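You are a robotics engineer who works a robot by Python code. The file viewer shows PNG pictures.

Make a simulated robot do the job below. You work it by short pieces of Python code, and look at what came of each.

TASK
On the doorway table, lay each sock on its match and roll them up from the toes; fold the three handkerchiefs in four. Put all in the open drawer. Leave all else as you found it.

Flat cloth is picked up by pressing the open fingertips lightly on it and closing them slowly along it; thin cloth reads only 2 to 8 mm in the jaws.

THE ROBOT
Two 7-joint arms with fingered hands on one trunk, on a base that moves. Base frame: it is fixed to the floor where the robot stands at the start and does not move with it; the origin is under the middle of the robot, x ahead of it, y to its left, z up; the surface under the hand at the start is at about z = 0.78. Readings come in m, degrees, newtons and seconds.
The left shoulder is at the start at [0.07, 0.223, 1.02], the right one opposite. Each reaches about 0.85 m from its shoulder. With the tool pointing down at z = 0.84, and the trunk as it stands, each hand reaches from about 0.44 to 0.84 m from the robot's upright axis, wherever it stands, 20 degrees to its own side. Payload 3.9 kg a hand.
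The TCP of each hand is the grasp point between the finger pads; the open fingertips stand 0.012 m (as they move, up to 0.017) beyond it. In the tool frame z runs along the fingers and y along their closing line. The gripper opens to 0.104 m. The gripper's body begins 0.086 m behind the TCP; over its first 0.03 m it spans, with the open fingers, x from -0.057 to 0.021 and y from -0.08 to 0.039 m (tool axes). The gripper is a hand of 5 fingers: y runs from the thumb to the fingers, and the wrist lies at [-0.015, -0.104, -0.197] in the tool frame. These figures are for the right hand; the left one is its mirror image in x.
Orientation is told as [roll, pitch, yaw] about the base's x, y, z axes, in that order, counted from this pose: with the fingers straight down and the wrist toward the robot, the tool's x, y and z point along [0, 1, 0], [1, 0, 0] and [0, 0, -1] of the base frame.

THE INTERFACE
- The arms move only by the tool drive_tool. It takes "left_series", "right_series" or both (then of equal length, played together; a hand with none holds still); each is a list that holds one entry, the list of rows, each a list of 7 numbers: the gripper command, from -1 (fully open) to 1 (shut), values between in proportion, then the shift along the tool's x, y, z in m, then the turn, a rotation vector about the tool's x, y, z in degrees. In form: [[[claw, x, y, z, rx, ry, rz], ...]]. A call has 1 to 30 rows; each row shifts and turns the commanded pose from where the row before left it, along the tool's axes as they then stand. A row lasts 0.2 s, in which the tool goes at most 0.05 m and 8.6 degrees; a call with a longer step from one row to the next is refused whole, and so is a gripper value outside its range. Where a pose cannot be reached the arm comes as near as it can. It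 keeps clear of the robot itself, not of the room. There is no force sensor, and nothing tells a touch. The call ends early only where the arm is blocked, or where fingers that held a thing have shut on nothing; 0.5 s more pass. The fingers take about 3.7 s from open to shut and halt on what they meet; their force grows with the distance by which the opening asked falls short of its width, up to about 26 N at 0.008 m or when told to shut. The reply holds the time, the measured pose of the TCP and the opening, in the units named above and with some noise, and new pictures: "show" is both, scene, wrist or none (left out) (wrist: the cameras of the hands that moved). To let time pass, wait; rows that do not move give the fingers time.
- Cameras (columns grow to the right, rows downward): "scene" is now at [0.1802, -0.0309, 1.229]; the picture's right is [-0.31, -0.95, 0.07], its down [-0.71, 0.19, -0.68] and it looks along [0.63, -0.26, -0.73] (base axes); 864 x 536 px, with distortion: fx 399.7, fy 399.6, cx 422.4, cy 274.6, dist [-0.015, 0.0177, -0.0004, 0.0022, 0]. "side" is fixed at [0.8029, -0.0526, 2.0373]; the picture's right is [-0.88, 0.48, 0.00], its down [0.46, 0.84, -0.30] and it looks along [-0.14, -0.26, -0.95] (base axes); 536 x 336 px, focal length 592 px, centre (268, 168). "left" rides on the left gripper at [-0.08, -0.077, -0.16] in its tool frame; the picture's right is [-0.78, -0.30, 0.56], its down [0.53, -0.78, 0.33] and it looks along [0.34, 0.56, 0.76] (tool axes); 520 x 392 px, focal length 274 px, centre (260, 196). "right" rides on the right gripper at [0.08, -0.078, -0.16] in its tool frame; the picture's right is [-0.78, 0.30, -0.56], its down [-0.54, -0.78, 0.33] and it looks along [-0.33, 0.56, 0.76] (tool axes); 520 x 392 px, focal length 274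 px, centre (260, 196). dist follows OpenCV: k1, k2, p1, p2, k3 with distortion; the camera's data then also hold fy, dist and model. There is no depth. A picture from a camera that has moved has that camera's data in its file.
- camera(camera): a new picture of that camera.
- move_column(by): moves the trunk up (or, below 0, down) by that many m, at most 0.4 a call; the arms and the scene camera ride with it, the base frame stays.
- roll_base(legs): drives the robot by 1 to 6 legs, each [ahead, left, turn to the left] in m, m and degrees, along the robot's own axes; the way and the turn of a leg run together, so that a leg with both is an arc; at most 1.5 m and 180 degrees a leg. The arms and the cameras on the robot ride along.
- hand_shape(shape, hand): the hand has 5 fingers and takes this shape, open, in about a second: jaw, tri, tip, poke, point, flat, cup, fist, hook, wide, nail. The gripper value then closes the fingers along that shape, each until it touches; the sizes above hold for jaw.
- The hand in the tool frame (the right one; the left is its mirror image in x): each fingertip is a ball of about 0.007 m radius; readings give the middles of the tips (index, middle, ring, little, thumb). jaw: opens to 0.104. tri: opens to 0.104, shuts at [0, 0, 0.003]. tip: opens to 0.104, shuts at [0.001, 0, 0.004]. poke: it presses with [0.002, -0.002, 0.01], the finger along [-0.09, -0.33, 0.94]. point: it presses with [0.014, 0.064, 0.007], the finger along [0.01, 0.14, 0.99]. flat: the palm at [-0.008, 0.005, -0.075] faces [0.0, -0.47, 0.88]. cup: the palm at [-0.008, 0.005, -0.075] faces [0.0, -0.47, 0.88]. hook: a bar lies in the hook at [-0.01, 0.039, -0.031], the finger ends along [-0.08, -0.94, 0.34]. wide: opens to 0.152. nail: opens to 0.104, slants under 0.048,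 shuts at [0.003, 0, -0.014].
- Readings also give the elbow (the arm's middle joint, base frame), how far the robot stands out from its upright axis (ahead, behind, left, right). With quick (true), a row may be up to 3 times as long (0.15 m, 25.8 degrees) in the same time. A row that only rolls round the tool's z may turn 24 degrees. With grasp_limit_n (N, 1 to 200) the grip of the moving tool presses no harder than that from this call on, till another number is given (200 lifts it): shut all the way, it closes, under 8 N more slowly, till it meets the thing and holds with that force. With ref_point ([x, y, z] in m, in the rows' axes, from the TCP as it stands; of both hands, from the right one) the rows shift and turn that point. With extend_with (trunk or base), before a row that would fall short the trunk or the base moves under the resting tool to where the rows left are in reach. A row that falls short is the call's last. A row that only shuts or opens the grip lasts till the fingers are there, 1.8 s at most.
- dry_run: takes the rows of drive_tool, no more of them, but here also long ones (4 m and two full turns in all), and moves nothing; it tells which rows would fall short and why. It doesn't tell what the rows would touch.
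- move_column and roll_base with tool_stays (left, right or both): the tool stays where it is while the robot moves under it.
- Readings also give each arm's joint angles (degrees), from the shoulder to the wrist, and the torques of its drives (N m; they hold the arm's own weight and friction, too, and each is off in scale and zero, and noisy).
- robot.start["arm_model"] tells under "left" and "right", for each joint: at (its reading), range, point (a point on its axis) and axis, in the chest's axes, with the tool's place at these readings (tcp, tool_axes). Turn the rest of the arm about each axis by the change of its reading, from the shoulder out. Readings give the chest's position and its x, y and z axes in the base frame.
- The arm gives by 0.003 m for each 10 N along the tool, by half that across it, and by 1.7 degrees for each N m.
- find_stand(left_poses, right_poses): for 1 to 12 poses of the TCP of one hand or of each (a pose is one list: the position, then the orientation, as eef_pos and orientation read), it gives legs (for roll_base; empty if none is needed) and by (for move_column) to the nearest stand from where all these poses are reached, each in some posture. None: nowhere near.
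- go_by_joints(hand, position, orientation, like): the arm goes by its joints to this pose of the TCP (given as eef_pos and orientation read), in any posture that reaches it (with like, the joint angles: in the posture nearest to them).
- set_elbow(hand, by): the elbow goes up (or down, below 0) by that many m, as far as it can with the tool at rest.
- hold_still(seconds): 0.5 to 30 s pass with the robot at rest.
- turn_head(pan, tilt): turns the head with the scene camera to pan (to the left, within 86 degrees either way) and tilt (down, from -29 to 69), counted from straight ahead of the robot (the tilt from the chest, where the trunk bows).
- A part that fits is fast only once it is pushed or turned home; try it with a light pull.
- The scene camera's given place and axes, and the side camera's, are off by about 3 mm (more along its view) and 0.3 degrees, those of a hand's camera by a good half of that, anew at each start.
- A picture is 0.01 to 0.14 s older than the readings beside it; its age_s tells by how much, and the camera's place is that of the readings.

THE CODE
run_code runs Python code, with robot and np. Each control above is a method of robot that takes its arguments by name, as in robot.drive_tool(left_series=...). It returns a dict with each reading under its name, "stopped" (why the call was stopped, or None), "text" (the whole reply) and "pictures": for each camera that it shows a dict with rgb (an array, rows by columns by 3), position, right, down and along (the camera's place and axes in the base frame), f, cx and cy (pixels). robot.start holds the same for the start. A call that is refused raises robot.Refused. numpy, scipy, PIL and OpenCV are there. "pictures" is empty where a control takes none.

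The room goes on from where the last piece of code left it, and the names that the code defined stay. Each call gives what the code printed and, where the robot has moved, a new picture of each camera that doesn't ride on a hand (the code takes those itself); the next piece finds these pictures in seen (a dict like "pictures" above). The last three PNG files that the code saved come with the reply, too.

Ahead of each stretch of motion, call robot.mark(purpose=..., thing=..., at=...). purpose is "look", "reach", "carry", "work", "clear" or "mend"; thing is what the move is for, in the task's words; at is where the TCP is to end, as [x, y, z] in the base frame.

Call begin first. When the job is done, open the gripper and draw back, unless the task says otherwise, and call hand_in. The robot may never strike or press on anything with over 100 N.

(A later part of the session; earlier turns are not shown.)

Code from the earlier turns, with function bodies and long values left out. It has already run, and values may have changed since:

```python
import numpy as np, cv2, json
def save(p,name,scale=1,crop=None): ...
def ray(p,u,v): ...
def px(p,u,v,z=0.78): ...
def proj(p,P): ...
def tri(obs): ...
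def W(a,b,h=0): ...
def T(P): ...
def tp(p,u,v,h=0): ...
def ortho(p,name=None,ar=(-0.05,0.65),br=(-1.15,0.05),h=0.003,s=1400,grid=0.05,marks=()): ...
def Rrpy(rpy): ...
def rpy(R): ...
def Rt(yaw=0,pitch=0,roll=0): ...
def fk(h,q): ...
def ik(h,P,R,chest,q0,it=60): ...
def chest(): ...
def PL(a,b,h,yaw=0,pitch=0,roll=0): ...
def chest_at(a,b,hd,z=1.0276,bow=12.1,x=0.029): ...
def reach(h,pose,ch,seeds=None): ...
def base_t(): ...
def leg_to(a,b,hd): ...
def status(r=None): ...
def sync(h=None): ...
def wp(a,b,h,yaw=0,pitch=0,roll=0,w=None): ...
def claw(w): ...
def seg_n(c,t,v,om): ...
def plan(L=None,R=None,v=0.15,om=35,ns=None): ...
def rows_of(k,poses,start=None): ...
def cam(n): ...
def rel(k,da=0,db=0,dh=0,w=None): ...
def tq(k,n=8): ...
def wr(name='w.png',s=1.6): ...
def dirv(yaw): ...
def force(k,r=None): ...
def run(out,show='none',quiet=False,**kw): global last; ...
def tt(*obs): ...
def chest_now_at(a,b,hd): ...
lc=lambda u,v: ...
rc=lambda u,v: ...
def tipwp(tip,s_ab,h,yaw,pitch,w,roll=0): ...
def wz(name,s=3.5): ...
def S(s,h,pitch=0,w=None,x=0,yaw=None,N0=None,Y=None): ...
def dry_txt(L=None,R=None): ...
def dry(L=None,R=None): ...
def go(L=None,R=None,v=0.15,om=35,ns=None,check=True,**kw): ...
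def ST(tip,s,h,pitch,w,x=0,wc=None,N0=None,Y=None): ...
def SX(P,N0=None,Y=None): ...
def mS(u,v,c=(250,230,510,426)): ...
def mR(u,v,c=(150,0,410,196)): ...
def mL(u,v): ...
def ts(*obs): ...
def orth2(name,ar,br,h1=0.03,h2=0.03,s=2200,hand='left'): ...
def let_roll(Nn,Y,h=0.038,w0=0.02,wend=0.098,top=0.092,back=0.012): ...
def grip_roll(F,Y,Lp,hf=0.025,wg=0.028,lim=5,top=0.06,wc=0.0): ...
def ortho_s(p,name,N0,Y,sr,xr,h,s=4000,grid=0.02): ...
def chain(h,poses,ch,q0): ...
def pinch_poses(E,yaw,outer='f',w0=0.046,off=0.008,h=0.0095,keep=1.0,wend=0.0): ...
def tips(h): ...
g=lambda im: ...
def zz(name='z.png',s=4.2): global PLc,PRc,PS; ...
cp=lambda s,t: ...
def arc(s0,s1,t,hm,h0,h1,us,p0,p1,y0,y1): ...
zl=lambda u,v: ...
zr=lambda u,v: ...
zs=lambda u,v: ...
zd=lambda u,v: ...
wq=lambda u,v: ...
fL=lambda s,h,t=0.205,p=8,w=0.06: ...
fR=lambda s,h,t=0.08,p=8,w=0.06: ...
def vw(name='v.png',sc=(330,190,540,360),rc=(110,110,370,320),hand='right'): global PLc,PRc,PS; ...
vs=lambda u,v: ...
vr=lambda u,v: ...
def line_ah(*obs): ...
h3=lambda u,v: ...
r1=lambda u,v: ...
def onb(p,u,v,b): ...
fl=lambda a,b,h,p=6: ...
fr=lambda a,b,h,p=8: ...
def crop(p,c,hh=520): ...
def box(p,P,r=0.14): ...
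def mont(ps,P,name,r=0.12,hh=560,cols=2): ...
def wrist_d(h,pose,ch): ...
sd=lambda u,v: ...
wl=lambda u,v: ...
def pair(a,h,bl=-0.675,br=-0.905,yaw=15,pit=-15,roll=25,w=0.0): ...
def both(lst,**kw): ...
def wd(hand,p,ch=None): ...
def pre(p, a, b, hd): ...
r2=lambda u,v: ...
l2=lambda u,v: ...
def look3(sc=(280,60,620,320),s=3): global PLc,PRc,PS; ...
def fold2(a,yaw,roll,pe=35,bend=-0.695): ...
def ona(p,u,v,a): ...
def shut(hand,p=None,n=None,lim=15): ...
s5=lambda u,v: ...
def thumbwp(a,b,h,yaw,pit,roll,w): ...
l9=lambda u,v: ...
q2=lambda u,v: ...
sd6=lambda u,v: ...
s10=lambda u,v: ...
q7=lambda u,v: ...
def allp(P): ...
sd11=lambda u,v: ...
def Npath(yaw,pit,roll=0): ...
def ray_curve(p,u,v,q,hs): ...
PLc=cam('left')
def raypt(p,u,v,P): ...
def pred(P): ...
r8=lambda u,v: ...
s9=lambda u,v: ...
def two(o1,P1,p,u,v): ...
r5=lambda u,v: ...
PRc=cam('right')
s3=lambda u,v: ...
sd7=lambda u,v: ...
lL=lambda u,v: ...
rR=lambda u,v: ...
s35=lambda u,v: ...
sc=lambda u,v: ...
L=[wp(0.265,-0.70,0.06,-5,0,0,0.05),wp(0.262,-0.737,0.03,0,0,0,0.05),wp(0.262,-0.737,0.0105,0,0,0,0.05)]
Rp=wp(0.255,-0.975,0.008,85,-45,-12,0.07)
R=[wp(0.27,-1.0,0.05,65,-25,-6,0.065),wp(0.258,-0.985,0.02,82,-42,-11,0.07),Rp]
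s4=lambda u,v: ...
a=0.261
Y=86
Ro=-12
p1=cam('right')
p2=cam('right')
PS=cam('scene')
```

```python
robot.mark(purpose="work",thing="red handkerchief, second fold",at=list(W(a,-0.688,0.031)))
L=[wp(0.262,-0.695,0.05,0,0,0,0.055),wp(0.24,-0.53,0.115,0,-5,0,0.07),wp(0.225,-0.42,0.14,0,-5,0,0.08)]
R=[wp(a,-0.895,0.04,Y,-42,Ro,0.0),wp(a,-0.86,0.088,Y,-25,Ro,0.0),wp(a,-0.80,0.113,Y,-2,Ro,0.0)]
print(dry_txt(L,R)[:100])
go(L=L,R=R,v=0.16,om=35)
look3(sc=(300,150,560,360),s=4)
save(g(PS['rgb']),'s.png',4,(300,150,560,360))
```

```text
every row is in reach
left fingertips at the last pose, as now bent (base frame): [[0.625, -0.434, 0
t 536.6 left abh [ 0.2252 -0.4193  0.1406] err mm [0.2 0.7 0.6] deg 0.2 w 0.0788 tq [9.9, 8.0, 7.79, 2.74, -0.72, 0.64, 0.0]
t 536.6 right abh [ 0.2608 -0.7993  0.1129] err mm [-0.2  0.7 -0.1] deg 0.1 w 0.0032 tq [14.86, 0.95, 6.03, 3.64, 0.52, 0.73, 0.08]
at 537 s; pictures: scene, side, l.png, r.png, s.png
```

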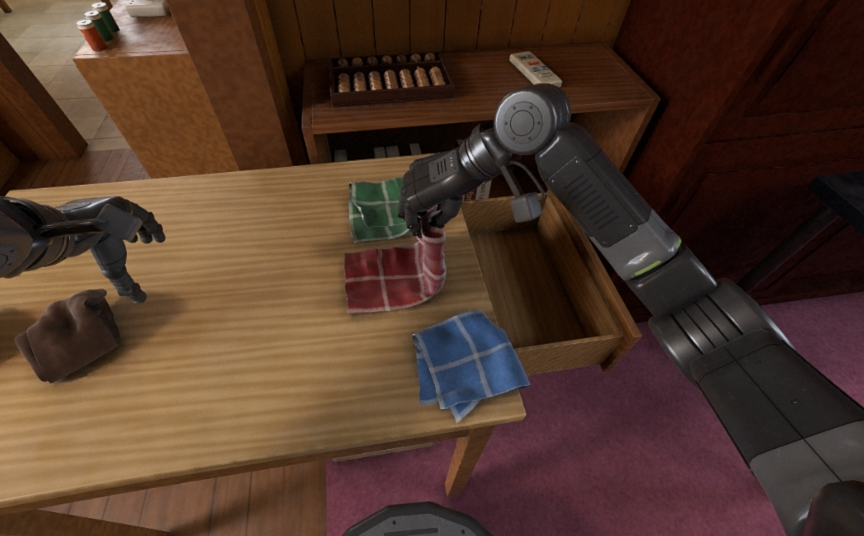

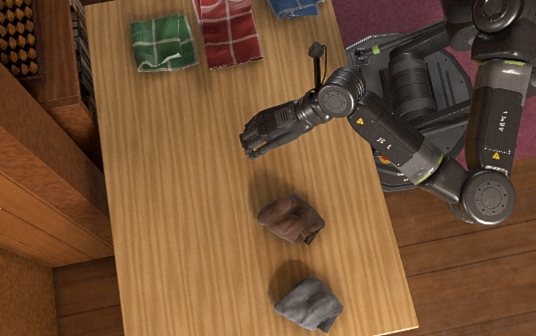

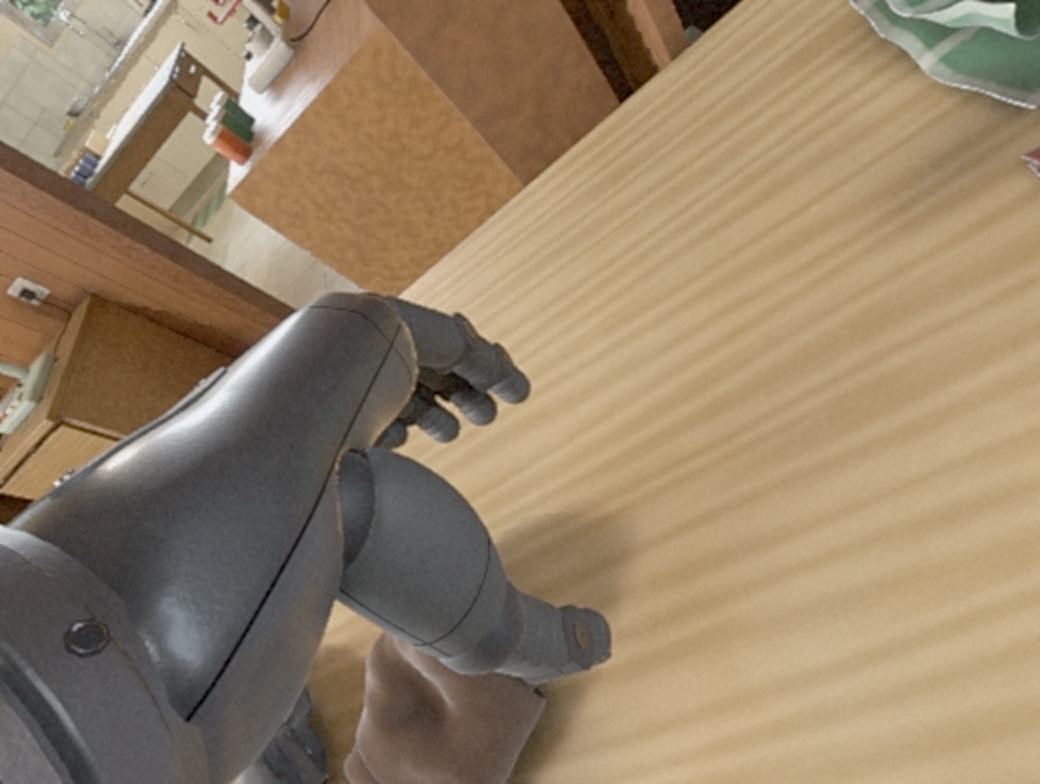

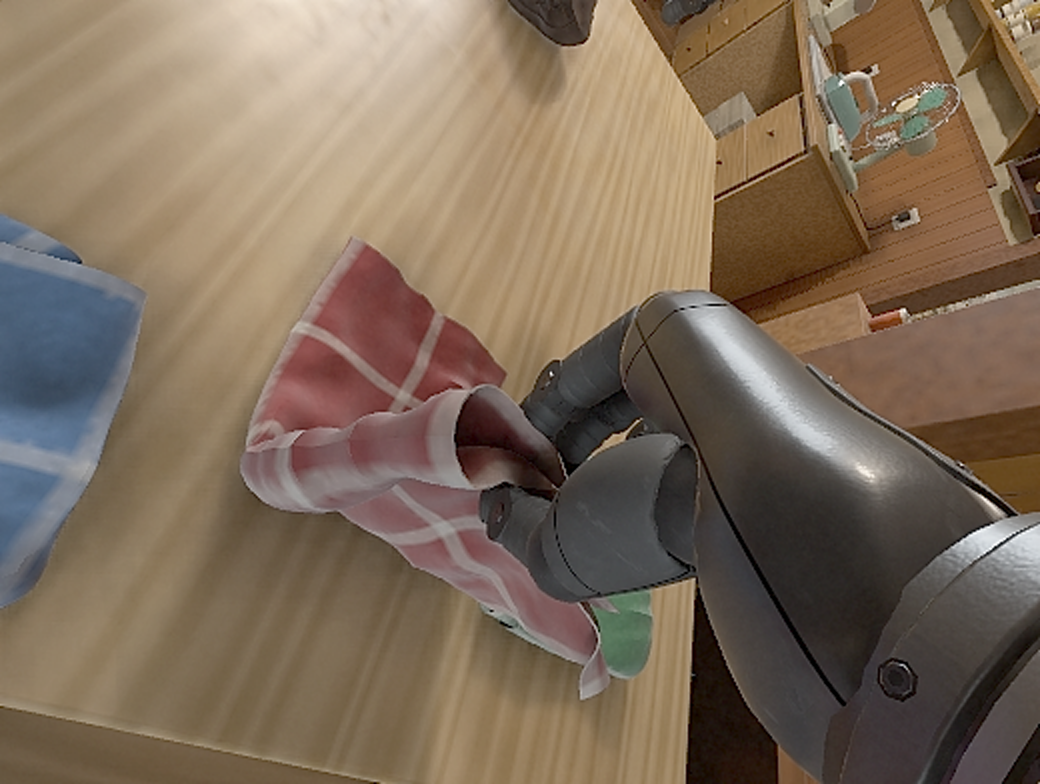

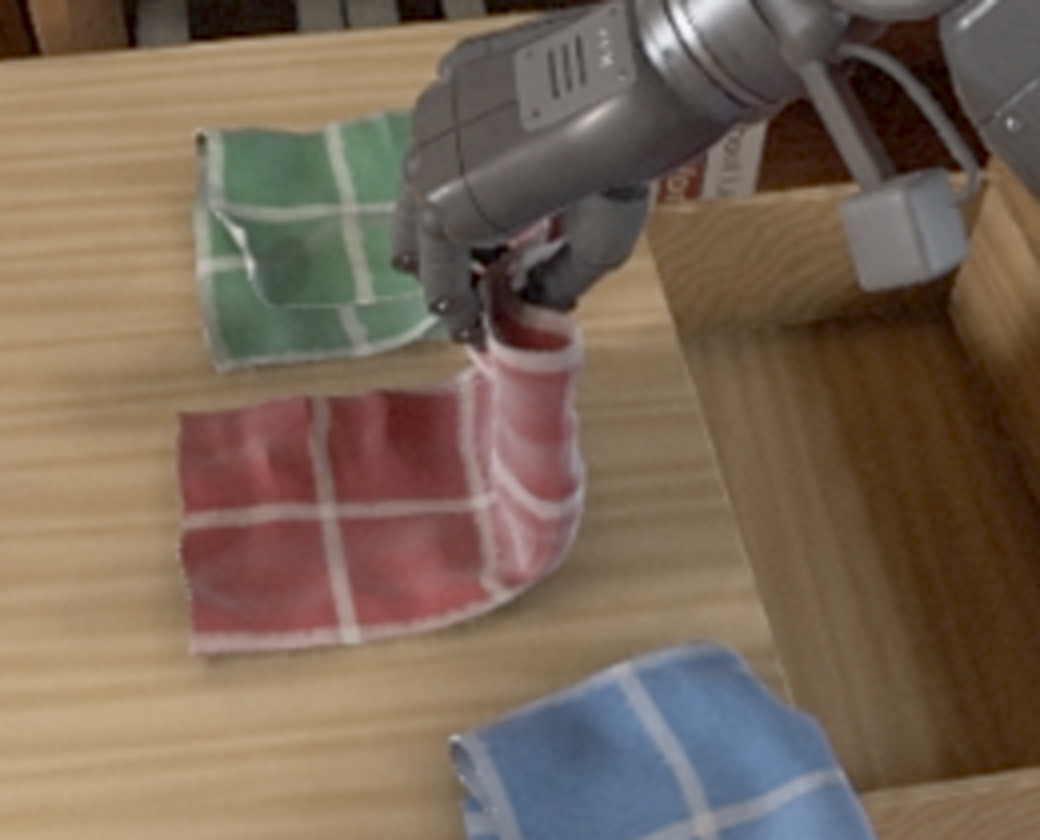

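```python
R=[wp(a,-0.745,0.098,Y,20,Ro,0.0),wp(a,-0.70,0.058,Y,38,Ro,0.0)]
print(dry_txt(None,R+[wp(a,-0.688,0.03,Y,42,Ro,0.0),wp(a,-0.635,0.04,Y,40,Ro,0.035)])[:200])
go(R=R,v=0.1,om=35)
look3(sc=(290,170,500,350),s=5)
PSd=cam('side');save(g(PSd['rgb']),'sd.png',7,(150,0,290,100));save(g(PS['rgb']),'s.png',5,(290,170,500,350));save(g(PRc['rgb']),'r.png',2)
```

```text
every row is in reach
right fingertips at the last pose, as now bent (base frame): [[0.561, -0.629, 0.811], [0.577, -0.635, 0.817], [0.591, -0.638, 0.823], [0.608, -0.633, 0.834], [0.563, -0.637, 0.82
t 538.7 right abh [ 0.2599 -0.6991  0.0583] err mm [-1.1  0.9  0.3] deg 0.1 w 0.0032 tq [16.0, -2.8, 6.02, 2.19, -0.08, 0.25, 0.04]
at 539 s; pictures: scene, side, sd.png, s.png, r.png
```

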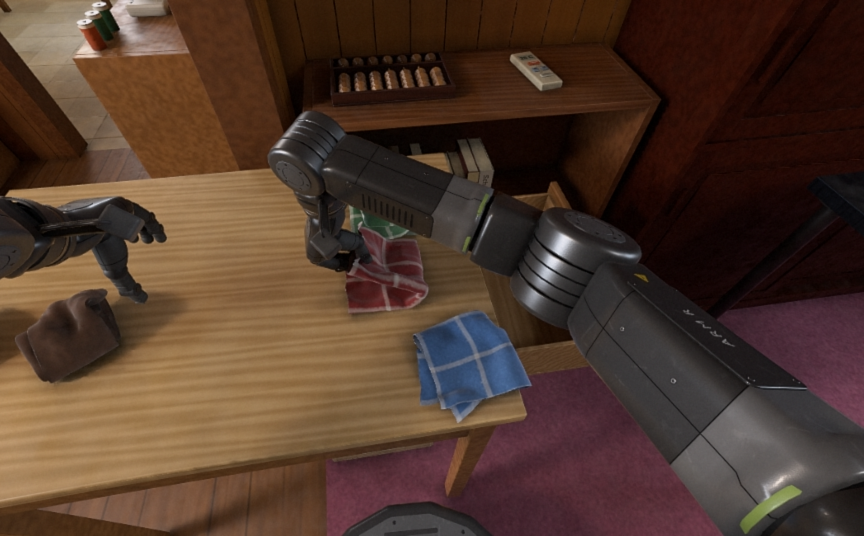

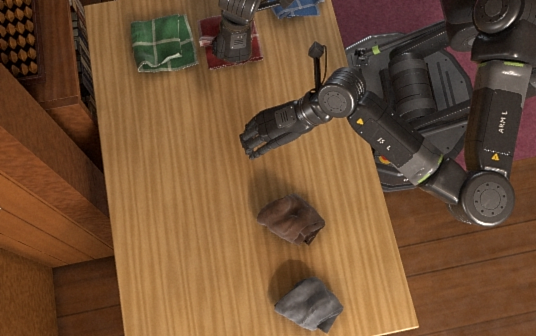

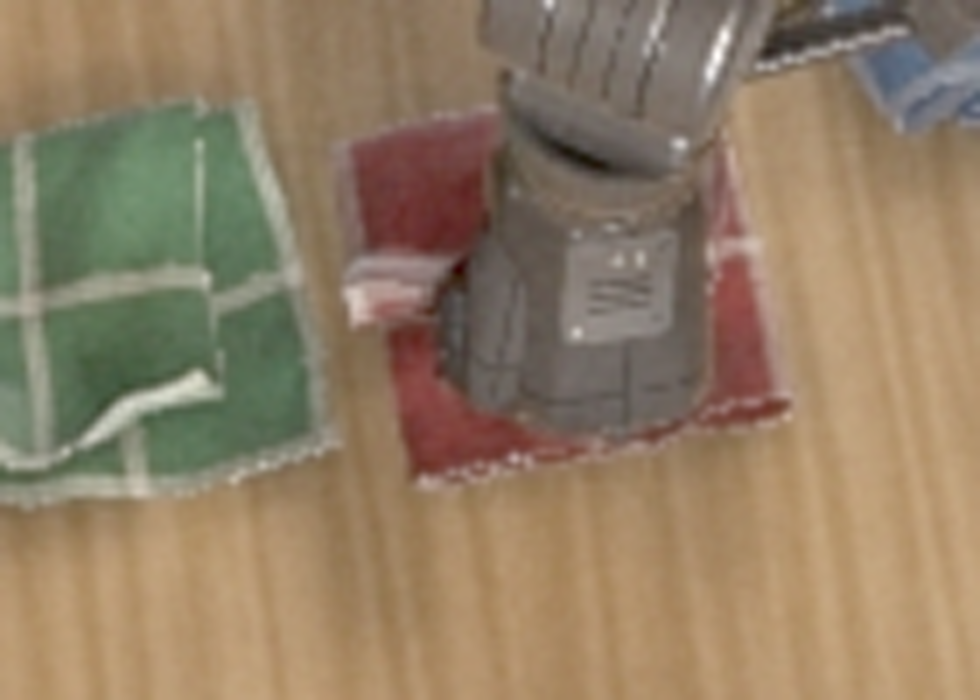

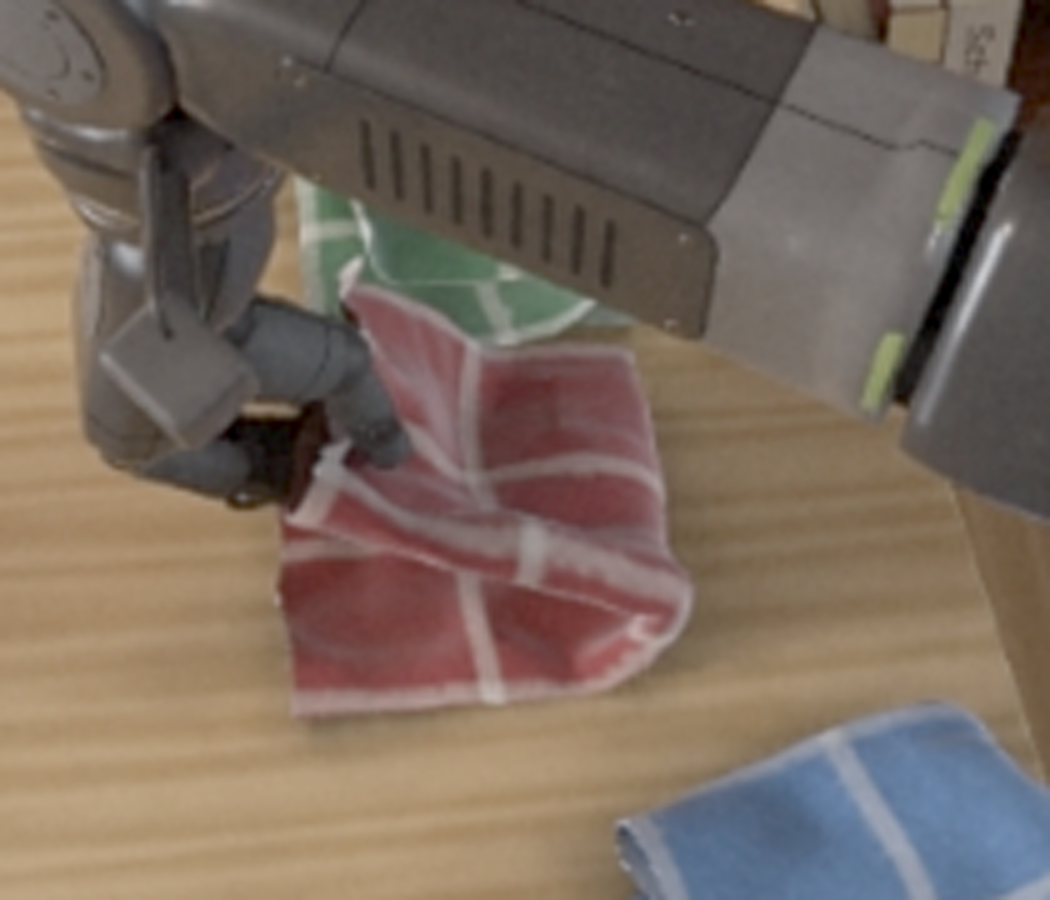

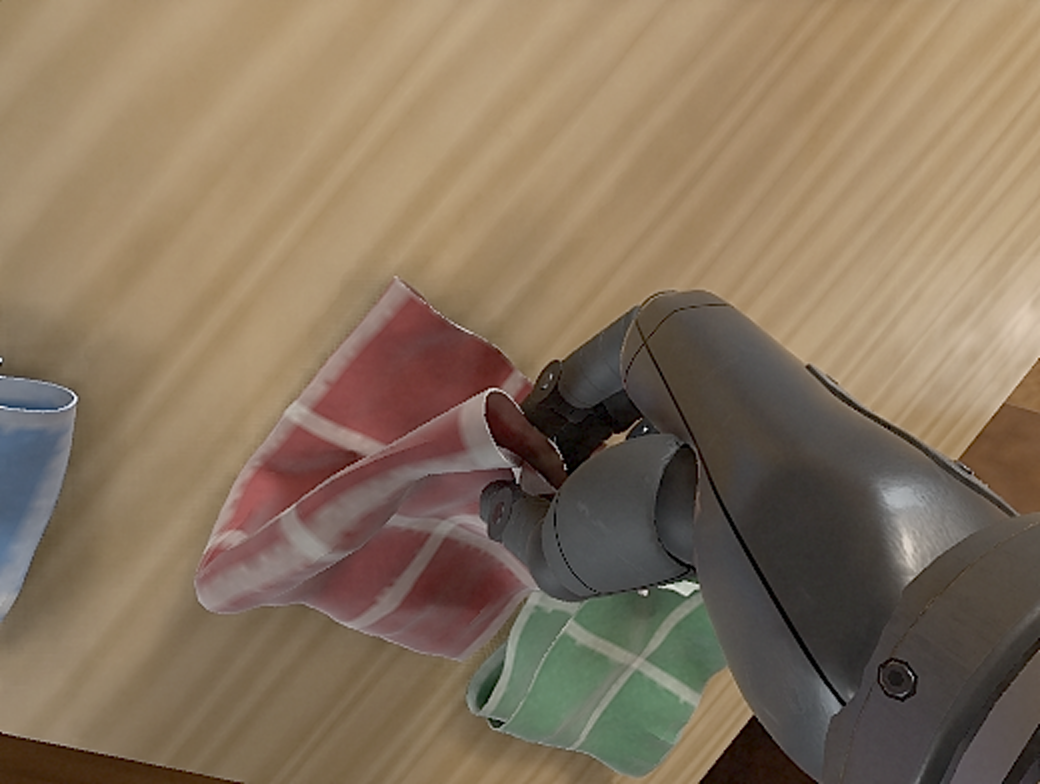

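```python
s5=lambda u,v:(PS,290+u/5,170+v/5)
print('loop end');tt(s5(292,520),r2(487,392))
print('x13 top');tt(s5(477,487),r2(440,528))
print('l3 near');tt(s5(528,580),r2(285,515))
print('crease near');tt(s5(690,600),r2(200,590))
print('crease far');tt(s5(632,350),r2(462,660))
print('far corner');tt(s5(352,270),sd7(355,310))
print('left near');tt(s5(292,717),r2(396,277),sd7(790,415))
print('left far',tp(*sd7(415,485),0.004))
print('x11 low');tt(s5(490,700),r2(288,410))
```

```text
loop end
[ 0.2162 -0.673   0.0847] [0.8 0.8]
x13 top
[ 0.2605 -0.7293  0.0355] [1. 1.]
l3 near
[ 0.2012 -0.7401  0.0603] [0.3 0.3]
crease near
[ 0.2036 -0.7906  0.0336] [0.9 0.9]
crease far
[ 0.3357 -0.7925  0.0092] [0.3 0.3]
far corner
[ 0.3315 -0.6945  0.0681] [2.2 2.2]
left near
[ 0.1955 -0.6616  0.0071] [1.6 2.4 2.1]
left far [ 0.3224 -0.6603  0.004 ]
x11 low
[ 0.1924 -0.7256  0.0113] [1.7 1.7]
at 539 s; pictures: none, as the robot has not moved
```

```python
go(R=[wp(a,-0.687,0.027,Y,44,Ro,0.0)],v=0.06)
robot.mark(purpose="clear",thing="red handkerchief",at=list(W(0.26,-0.62,0.09)))
go(R=[wp(a,-0.687,0.033,Y,44,Ro,0.03)],v=0.05)
go(R=[wp(a,-0.638,0.036,Y,40,Ro,0.035),wp(0.27,-0.635,0.10,80,15,-10,0.05)],v=0.09)
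look3(sc=(290,170,500,350),s=5)
PSd=cam('side');save(g(PSd['rgb']),'sd.png',7,(150,0,290,100));save(g(PS['rgb']),'s.png',5,(290,170,500,350));save(g(PRc['rgb']),'r.png',2)
```

```text
t 540.6 right abh [ 0.2609 -0.6869  0.027 ] err mm [-0.1  0.1  0. ] deg 0.4 w 0.0032 tq [15.92, -2.46, 5.53, 1.73, -0.12, 0.06, 0.05]
t 543.1 right abh [ 0.2599 -0.6864  0.0331] err mm [-1.1  0.6  0.1] deg 0.3 w 0.028 tq [16.39, -1.84, 5.61, 1.78, -0.1, -0.04, 0.07]
t 545.0 right abh [ 0.2693 -0.635   0.1003] err mm [-0.7 -0.   0.3] deg 0.3 w 0.048 tq [16.28, -1.51, 7.11, 0.63, 0.04, 0.42, 0.04]
at 545 s; pictures: scene, side, sd.png, s.png, r.png
```

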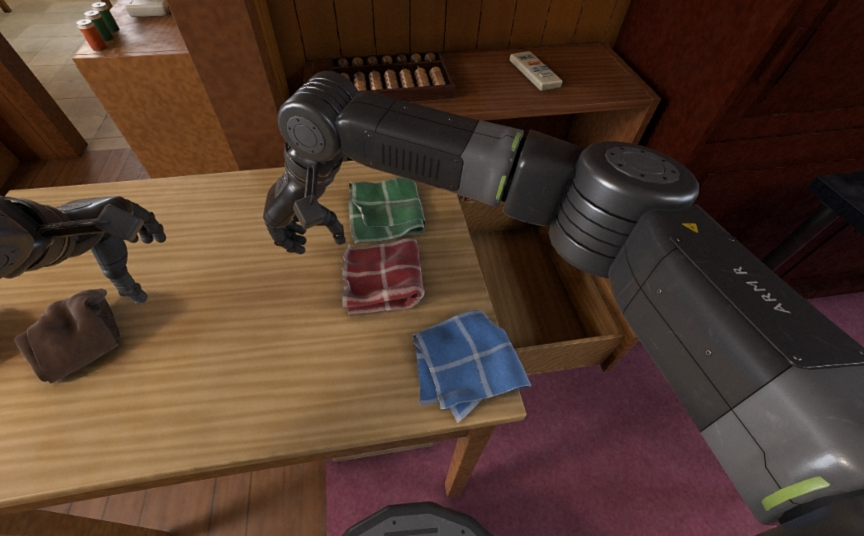

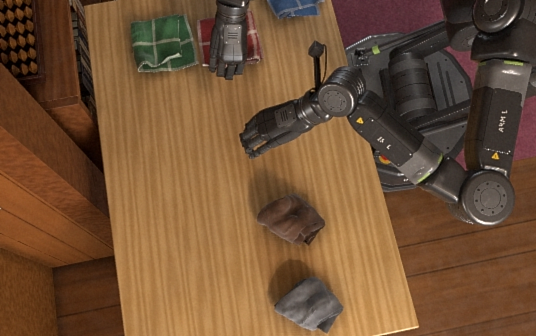

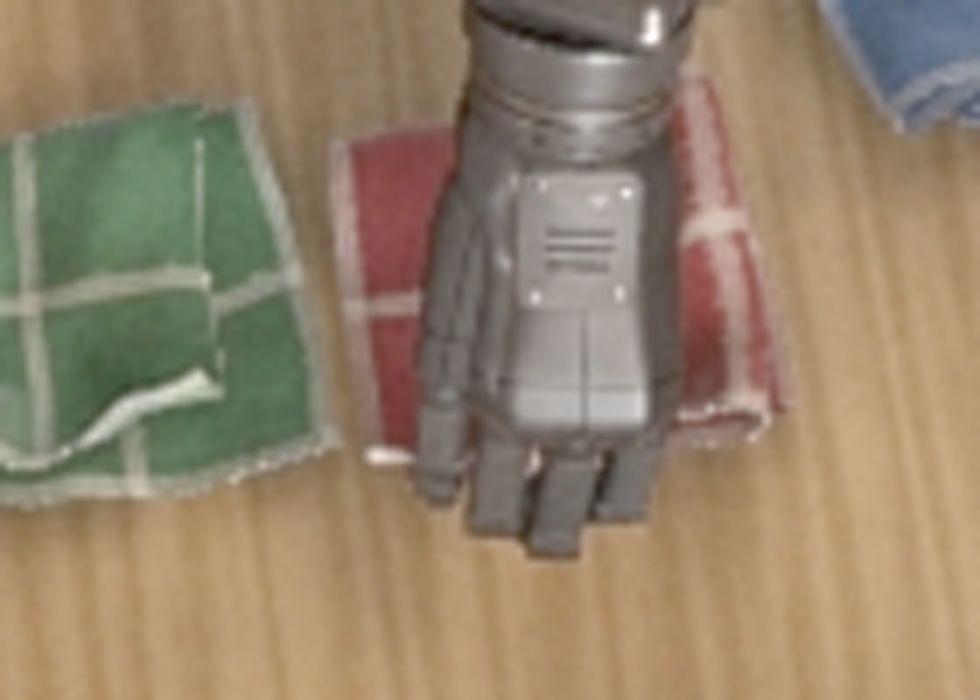

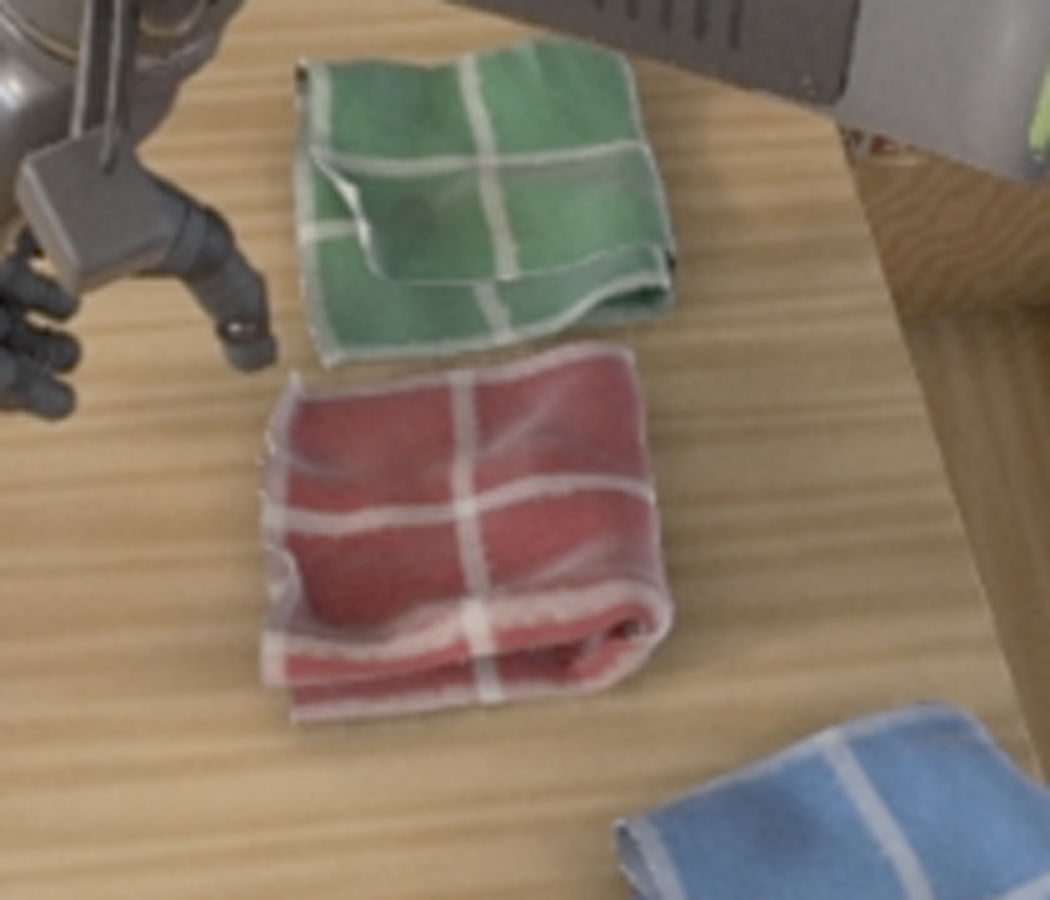

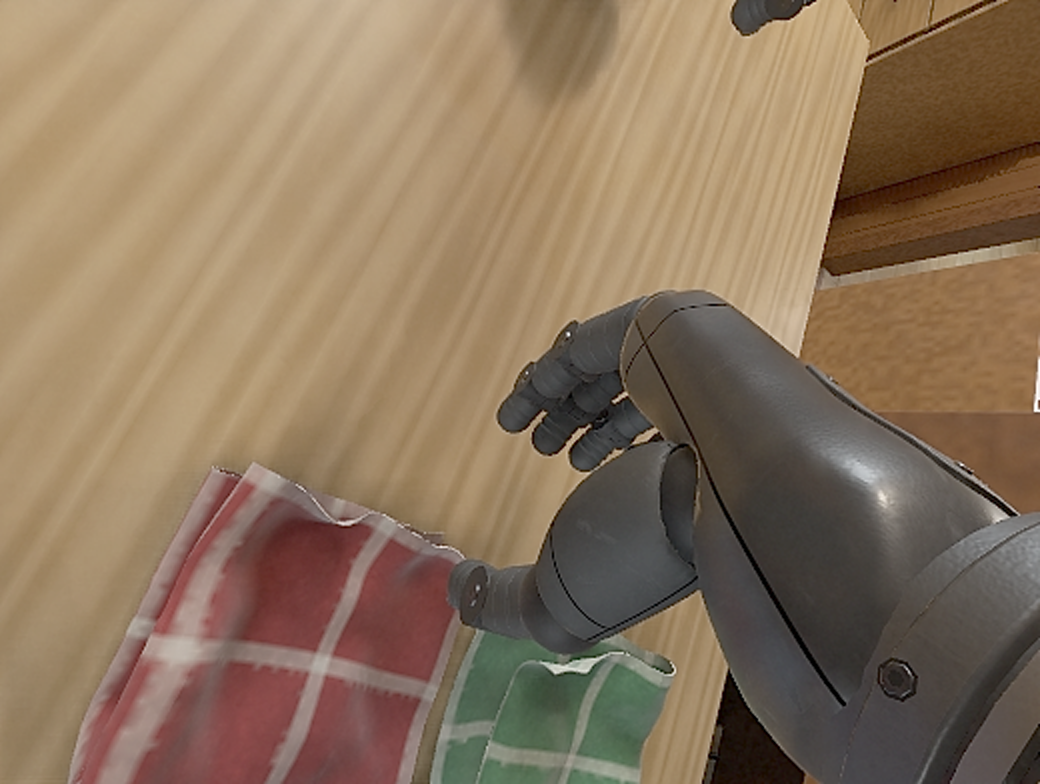

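```python
PS=cam('scene')
save(g(PS['rgb']),'s.png',5,(400,280,660,440))
print('blue from scoop pictures')
def edges(p):
    out={}
    for n,P in dict(nw_in=(0.128,-1.10,-0.058),nw_tab=(0.128,-0.893,-0.058),fw=(0.485,-1.10,-0.058),ff=(0.485,-1.10,-0.157),tabc=(0,-0.893,0)).items():
        out[n]=np.round((proj(p,W(*P))-[400,280])*5)
    return out
print(edges(PS))
save(g(PLc['rgb']),'l.png',1);save(g(PRc['rgb']),'r.png',1)
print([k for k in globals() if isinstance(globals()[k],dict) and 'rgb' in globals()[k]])
```

```text
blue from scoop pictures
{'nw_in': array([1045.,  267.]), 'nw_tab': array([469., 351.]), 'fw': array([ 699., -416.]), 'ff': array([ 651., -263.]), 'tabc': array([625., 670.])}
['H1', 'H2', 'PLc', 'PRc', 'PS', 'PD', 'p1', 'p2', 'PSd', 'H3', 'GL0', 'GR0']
at 545 s; pictures: s.png, l.png, r.png
```

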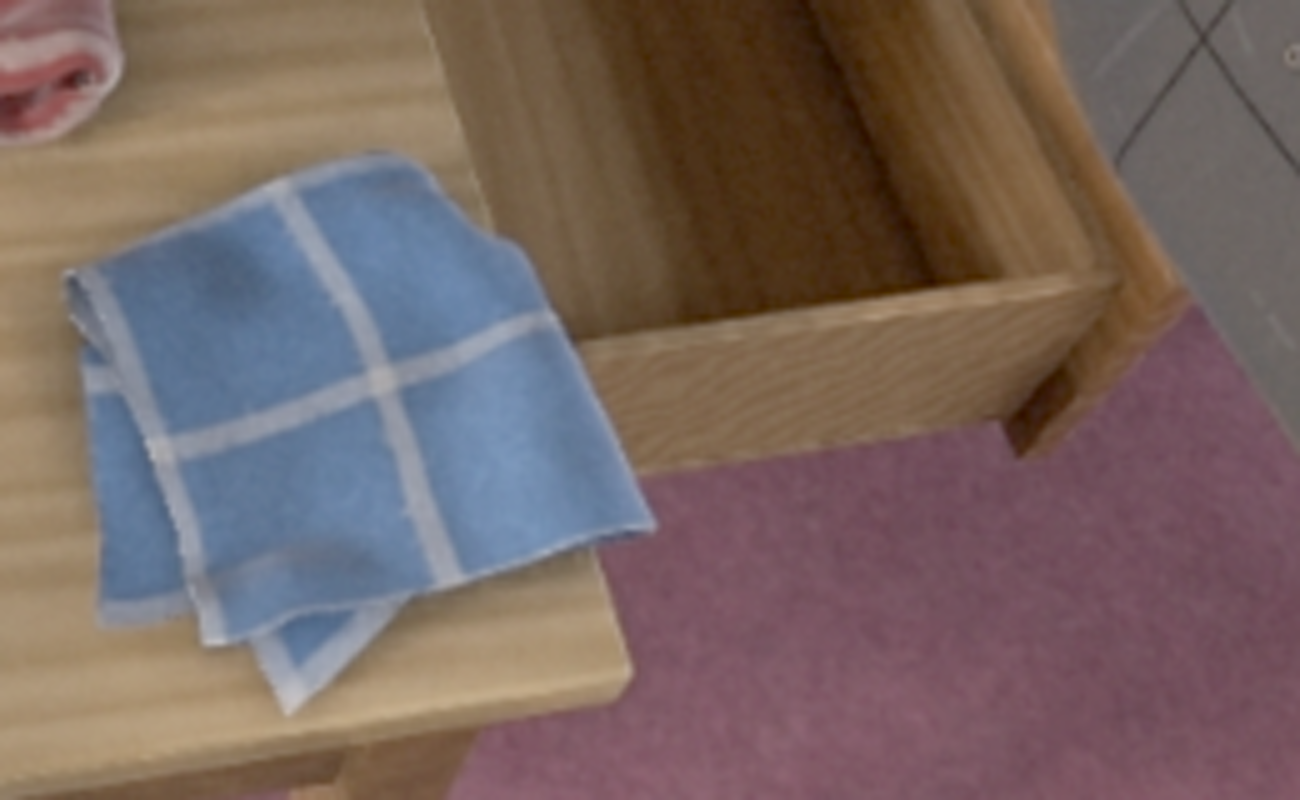

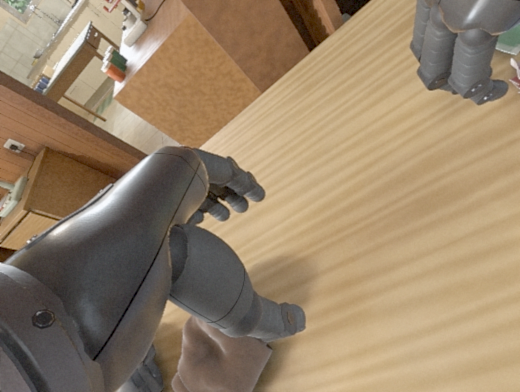

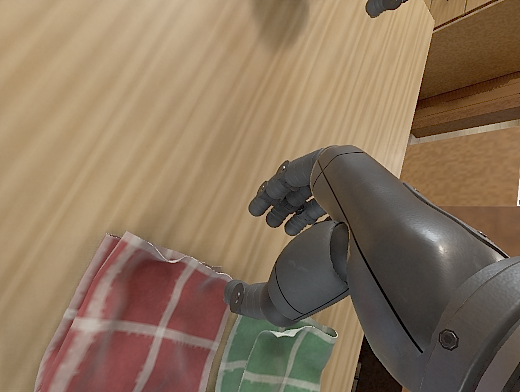

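```python
def fingwp(a,b,h,yaw,pit,roll,w):
    p=wp(a,b,h,yaw,pit,roll,w)
    x=0.006 if roll<-3 else -0.002
    q=list(p);q[0]=p[0]-p[1]@np.array([x,w/2+0.007,0.0035]);return q
s5=lambda u,v:(PS,400+u/5,280+v/5)
for n,(u,v,h) in dict(mid=(550,315,0.035),near=(655,525,0.02),far=(415,168,0.02),x=(382,380,0.015),l=(160,450,0.01)).items(): print(n,np.round(tp(*s5(u,v),h),3))
Yb=76
A=[wp(0.17,-0.80,0.10,78,-8,-4,0.06),fingwp(0.103,-0.856,0.05,Yb,-25,0,0.06)]
Bp=[fingwp(0.103,-0.856,0.0095,Yb,-27,0,0.06)]
C=[fingwp(0.10,-0.886,0.0095,Yb,-43,0,0.06),fingwp(0.10,-0.891,0.0095,Yb,-45,0,0.02),fingwp(0.10,-0.899,0.013,Yb,-45,0,0.0)]
D=[wp(0.11,-0.935,0.085,70,-38,0,0.0),wp(0.22,-0.99,0.10,40,-28,0,0.0),wp(0.42,-1.005,0.0,8,-25,0,0.0),wp(0.425,-1.005,-0.055,8,-28,0,0.0),wp(0.355,-1.005,-0.128,8,-28,0,0.0)]
print(dry_txt(None,A+Bp+C+D)[:300])
robot.mark(purpose="reach",thing="blue handkerchief, folded",at=list(C[-1][0]))
go(R=A,v=0.16,om=40)
look3(sc=(380,260,620,440),s=4)
save(g(PS['rgb']),'s.png',4,(380,260,620,440));print(tips('right'))
```

```text
mid [ 0.092 -0.893  0.035]
near [ 0.032 -0.908  0.02 ]
far [ 0.156 -0.871  0.02 ]
x [ 0.089 -0.844  0.015]
l [ 0.08  -0.776  0.01 ]
every row is in reach
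right fingertips at the last pose, as now bent (base frame): [[0.574, -1.014, 0.664], [0.571, -1.031, 0.664], [0.566, -1.047, 0.667], [0.561, -1.061, 0.679], [0.517, -1.01, 0.634]]
t 548.7 right abh [ 0.0919 -0.889   0.0371] err mm [-0.7  0.5 -0.4] deg 0.1 w 0.0596 tq [7.73, 6.47, 6.89, 2.49, 0.7, 0.37, 0.09]
[[ 0.09469103 -0.8539499   0.04927509]
 [ 0.11156746 -0.85735405  0.0488533 ]
 [ 0.12738525 -0.86253832  0.05313474]
 [ 0.14143623 -0.87028295  0.06433521]
 [ 0.08398961 -0.92008725  0.01854922]]
at 549 s; pictures: scene, side, l.png, r.png, s.png
```

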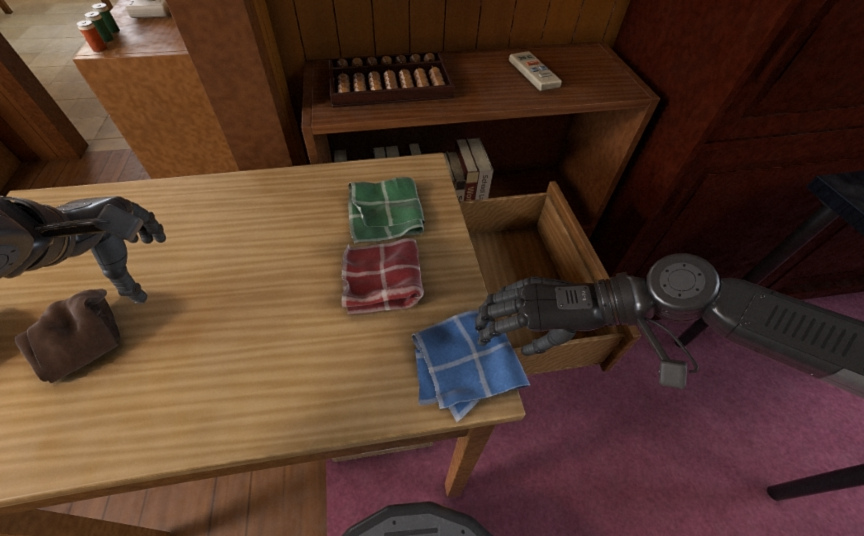

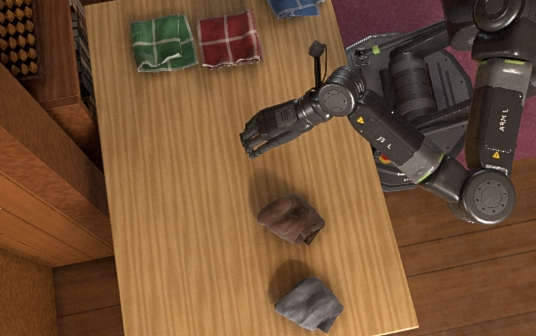

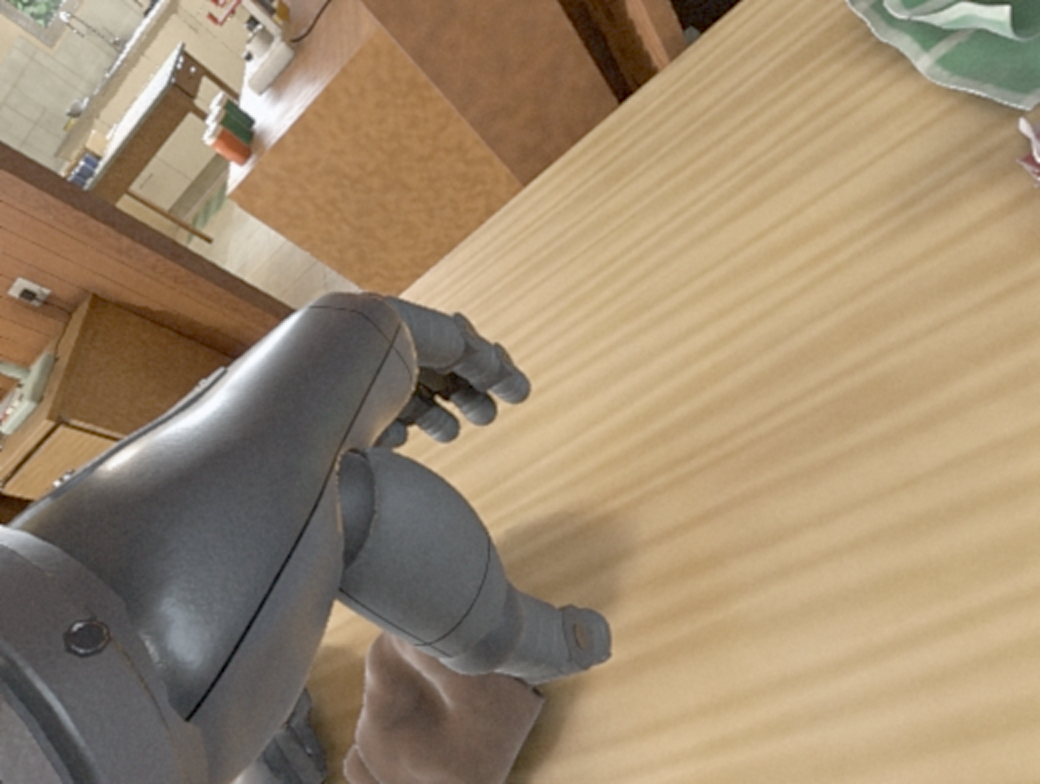

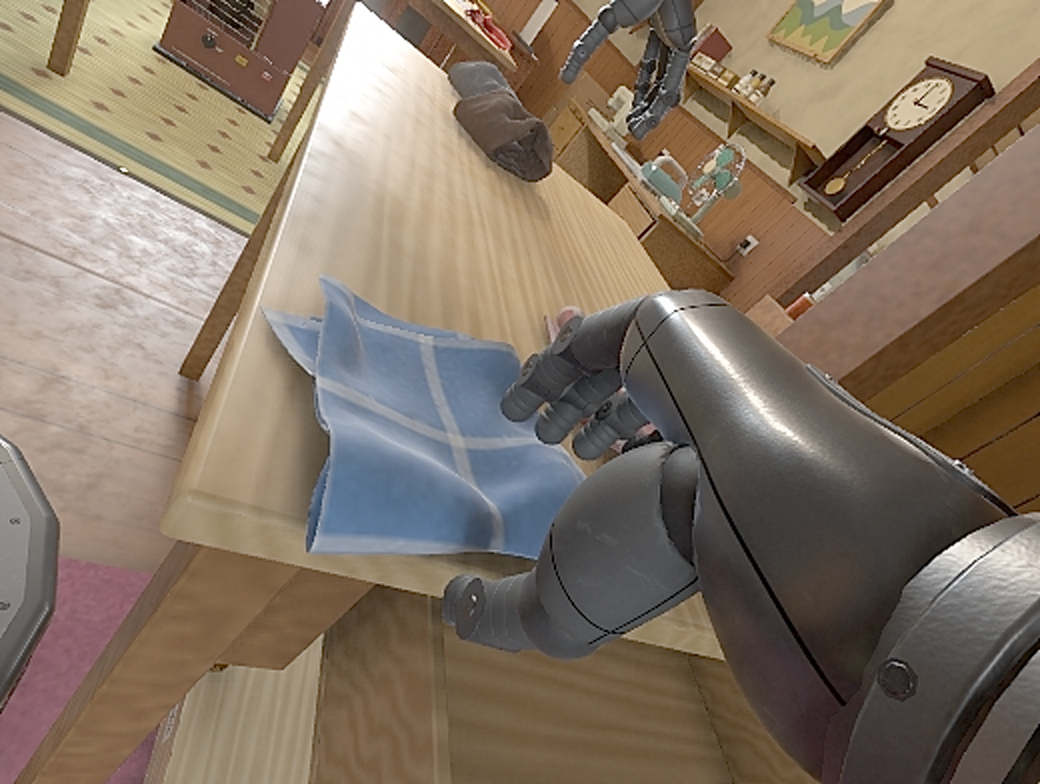

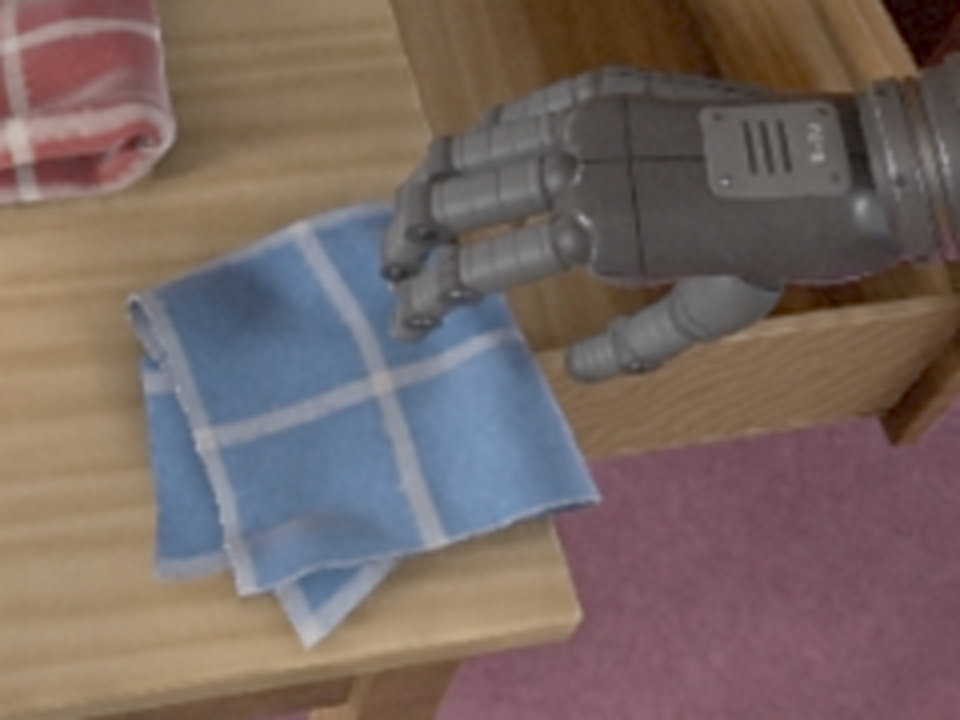

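```python
s4=lambda u,v:(PS,380+u/4,260+v/4)
print('near');tt(s4(598,498),r2(308,552))
print('mid');tt(s4(517,335),r2(497,550));tt(s4(517,335),r2(492,508))
print('x');tt(s4(380,382),r2(458,442))
print('2nd corner');tt(s4(312,645),r2(262,308))
print('top corner');tt(s4(243,595),r2(320,278))
```

```text
near
[ 0.0358 -0.9107  0.0095] [0.2 0.2]
mid
[ 0.0993 -0.8985  0.0191] [1.2 1.2]
[ 0.0901 -0.8929  0.033 ] [1.1 1.1]
x
[ 0.0916 -0.8447  0.0128] [1.2 1.2]
2nd corner
[ 0.0048 -0.8004  0.0015] [1.1 1.1]
top corner
[ 0.0212 -0.7792  0.0144] [1.2 1.2]
at 549 s; pictures: none, as the robot has not moved
```

```python
ab=0.096
go(R=[fingwp(ab+0.002,-0.856,0.0095,Yb,-28,0,0.06)],v=0.06)
go(R=[fingwp(ab,-0.886,0.0095,Yb,-43,0,0.06)],v=0.04,om=20)
p1=cam('right');s1=cam('scene');print(np.round(tips('right')[[0,1,4]],4))
go(R=[fingwp(ab,-0.891,0.0095,Yb,-45,0,0.02)],ns=[9])
print(np.round(tips('right')[[0,1,4]],4))
shut('right',fingwp(ab,-0.899,0.014,Yb,-45,0,0.0),n=5,lim=20)
status()
p2=cam('right');PS=cam('scene')
save(np.hstack([g(p1['rgb'])[100:330,90:340],g(p2['rgb'])[100:330,90:340]]),'r.png',3)
save(np.hstack([g(s1['rgb'])[280:440,400:600],g(PS['rgb'])[280:440,400:600]]),'s.png',4)
```

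```text
t 550.0 right abh [ 0.0873 -0.8879 -0.0021] err mm [-0.4  0.9  2.7] deg 0.5 w 0.0612 tq [5.67, 7.55, 4.86, 1.55, 0.18, 0.03, 0.09]
t 551.4 right abh [ 0.0858 -0.9141 -0.0131] err mm [-1.1 -0.   0.1] deg 0.3 w 0.0608 tq [7.06, 9.4, 5.65, 2.97, 0.63, -0.15, 0.12]
[[ 0.0875 -0.8839  0.0095]
 [ 0.1034 -0.8873  0.0093]
 [ 0.08   -0.9396 -0.0413]]
t 553.8 right abh [ 0.0897 -0.9046  0.0012] err mm [-0.9 -0.   1.2] deg 0.4 w 0.0192 tq [5.91, 8.66, 5.36, 2.73, 0.42, -0.05, 0.04]
[[ 0.0862 -0.8923  0.0082]
 [ 0.1032 -0.8946  0.0111]
 [ 0.088  -0.909  -0.0042]]
t 555.4 right abh [ 0.0908 -0.9062  0.0117] err mm [-1.4 -0.5  0.2] deg 0.2 w 0.0072 tq [6.43, 8.49, 5.98, 3.34, 1.03, -0.18, 0.06]
t 555.4 stopped None
left abh [ 0.2242 -0.4207  0.1415] rpy [ 0.2 -5.  -0.1] w 0.0788 q [44.0, 68.8, -35.5, 124.3, 47.8, -76.3, 49.9] tq [10.07, 7.74, 7.81, 2.58, -0.72, 0.64, -0.01]
right abh [ 0.0908 -0.9062  0.0117] rpy [ -0.2 -45.1  76.3] w 0.0072 q [14.0, 57.3, -34.4, 96.9, 145.0, -54.8, -103.3] tq [6.43, 8.49, 5.98, 3.34, 1.03, -0.18, 0.06]
at 555 s; pictures: scene, side, r.png, s.png
```

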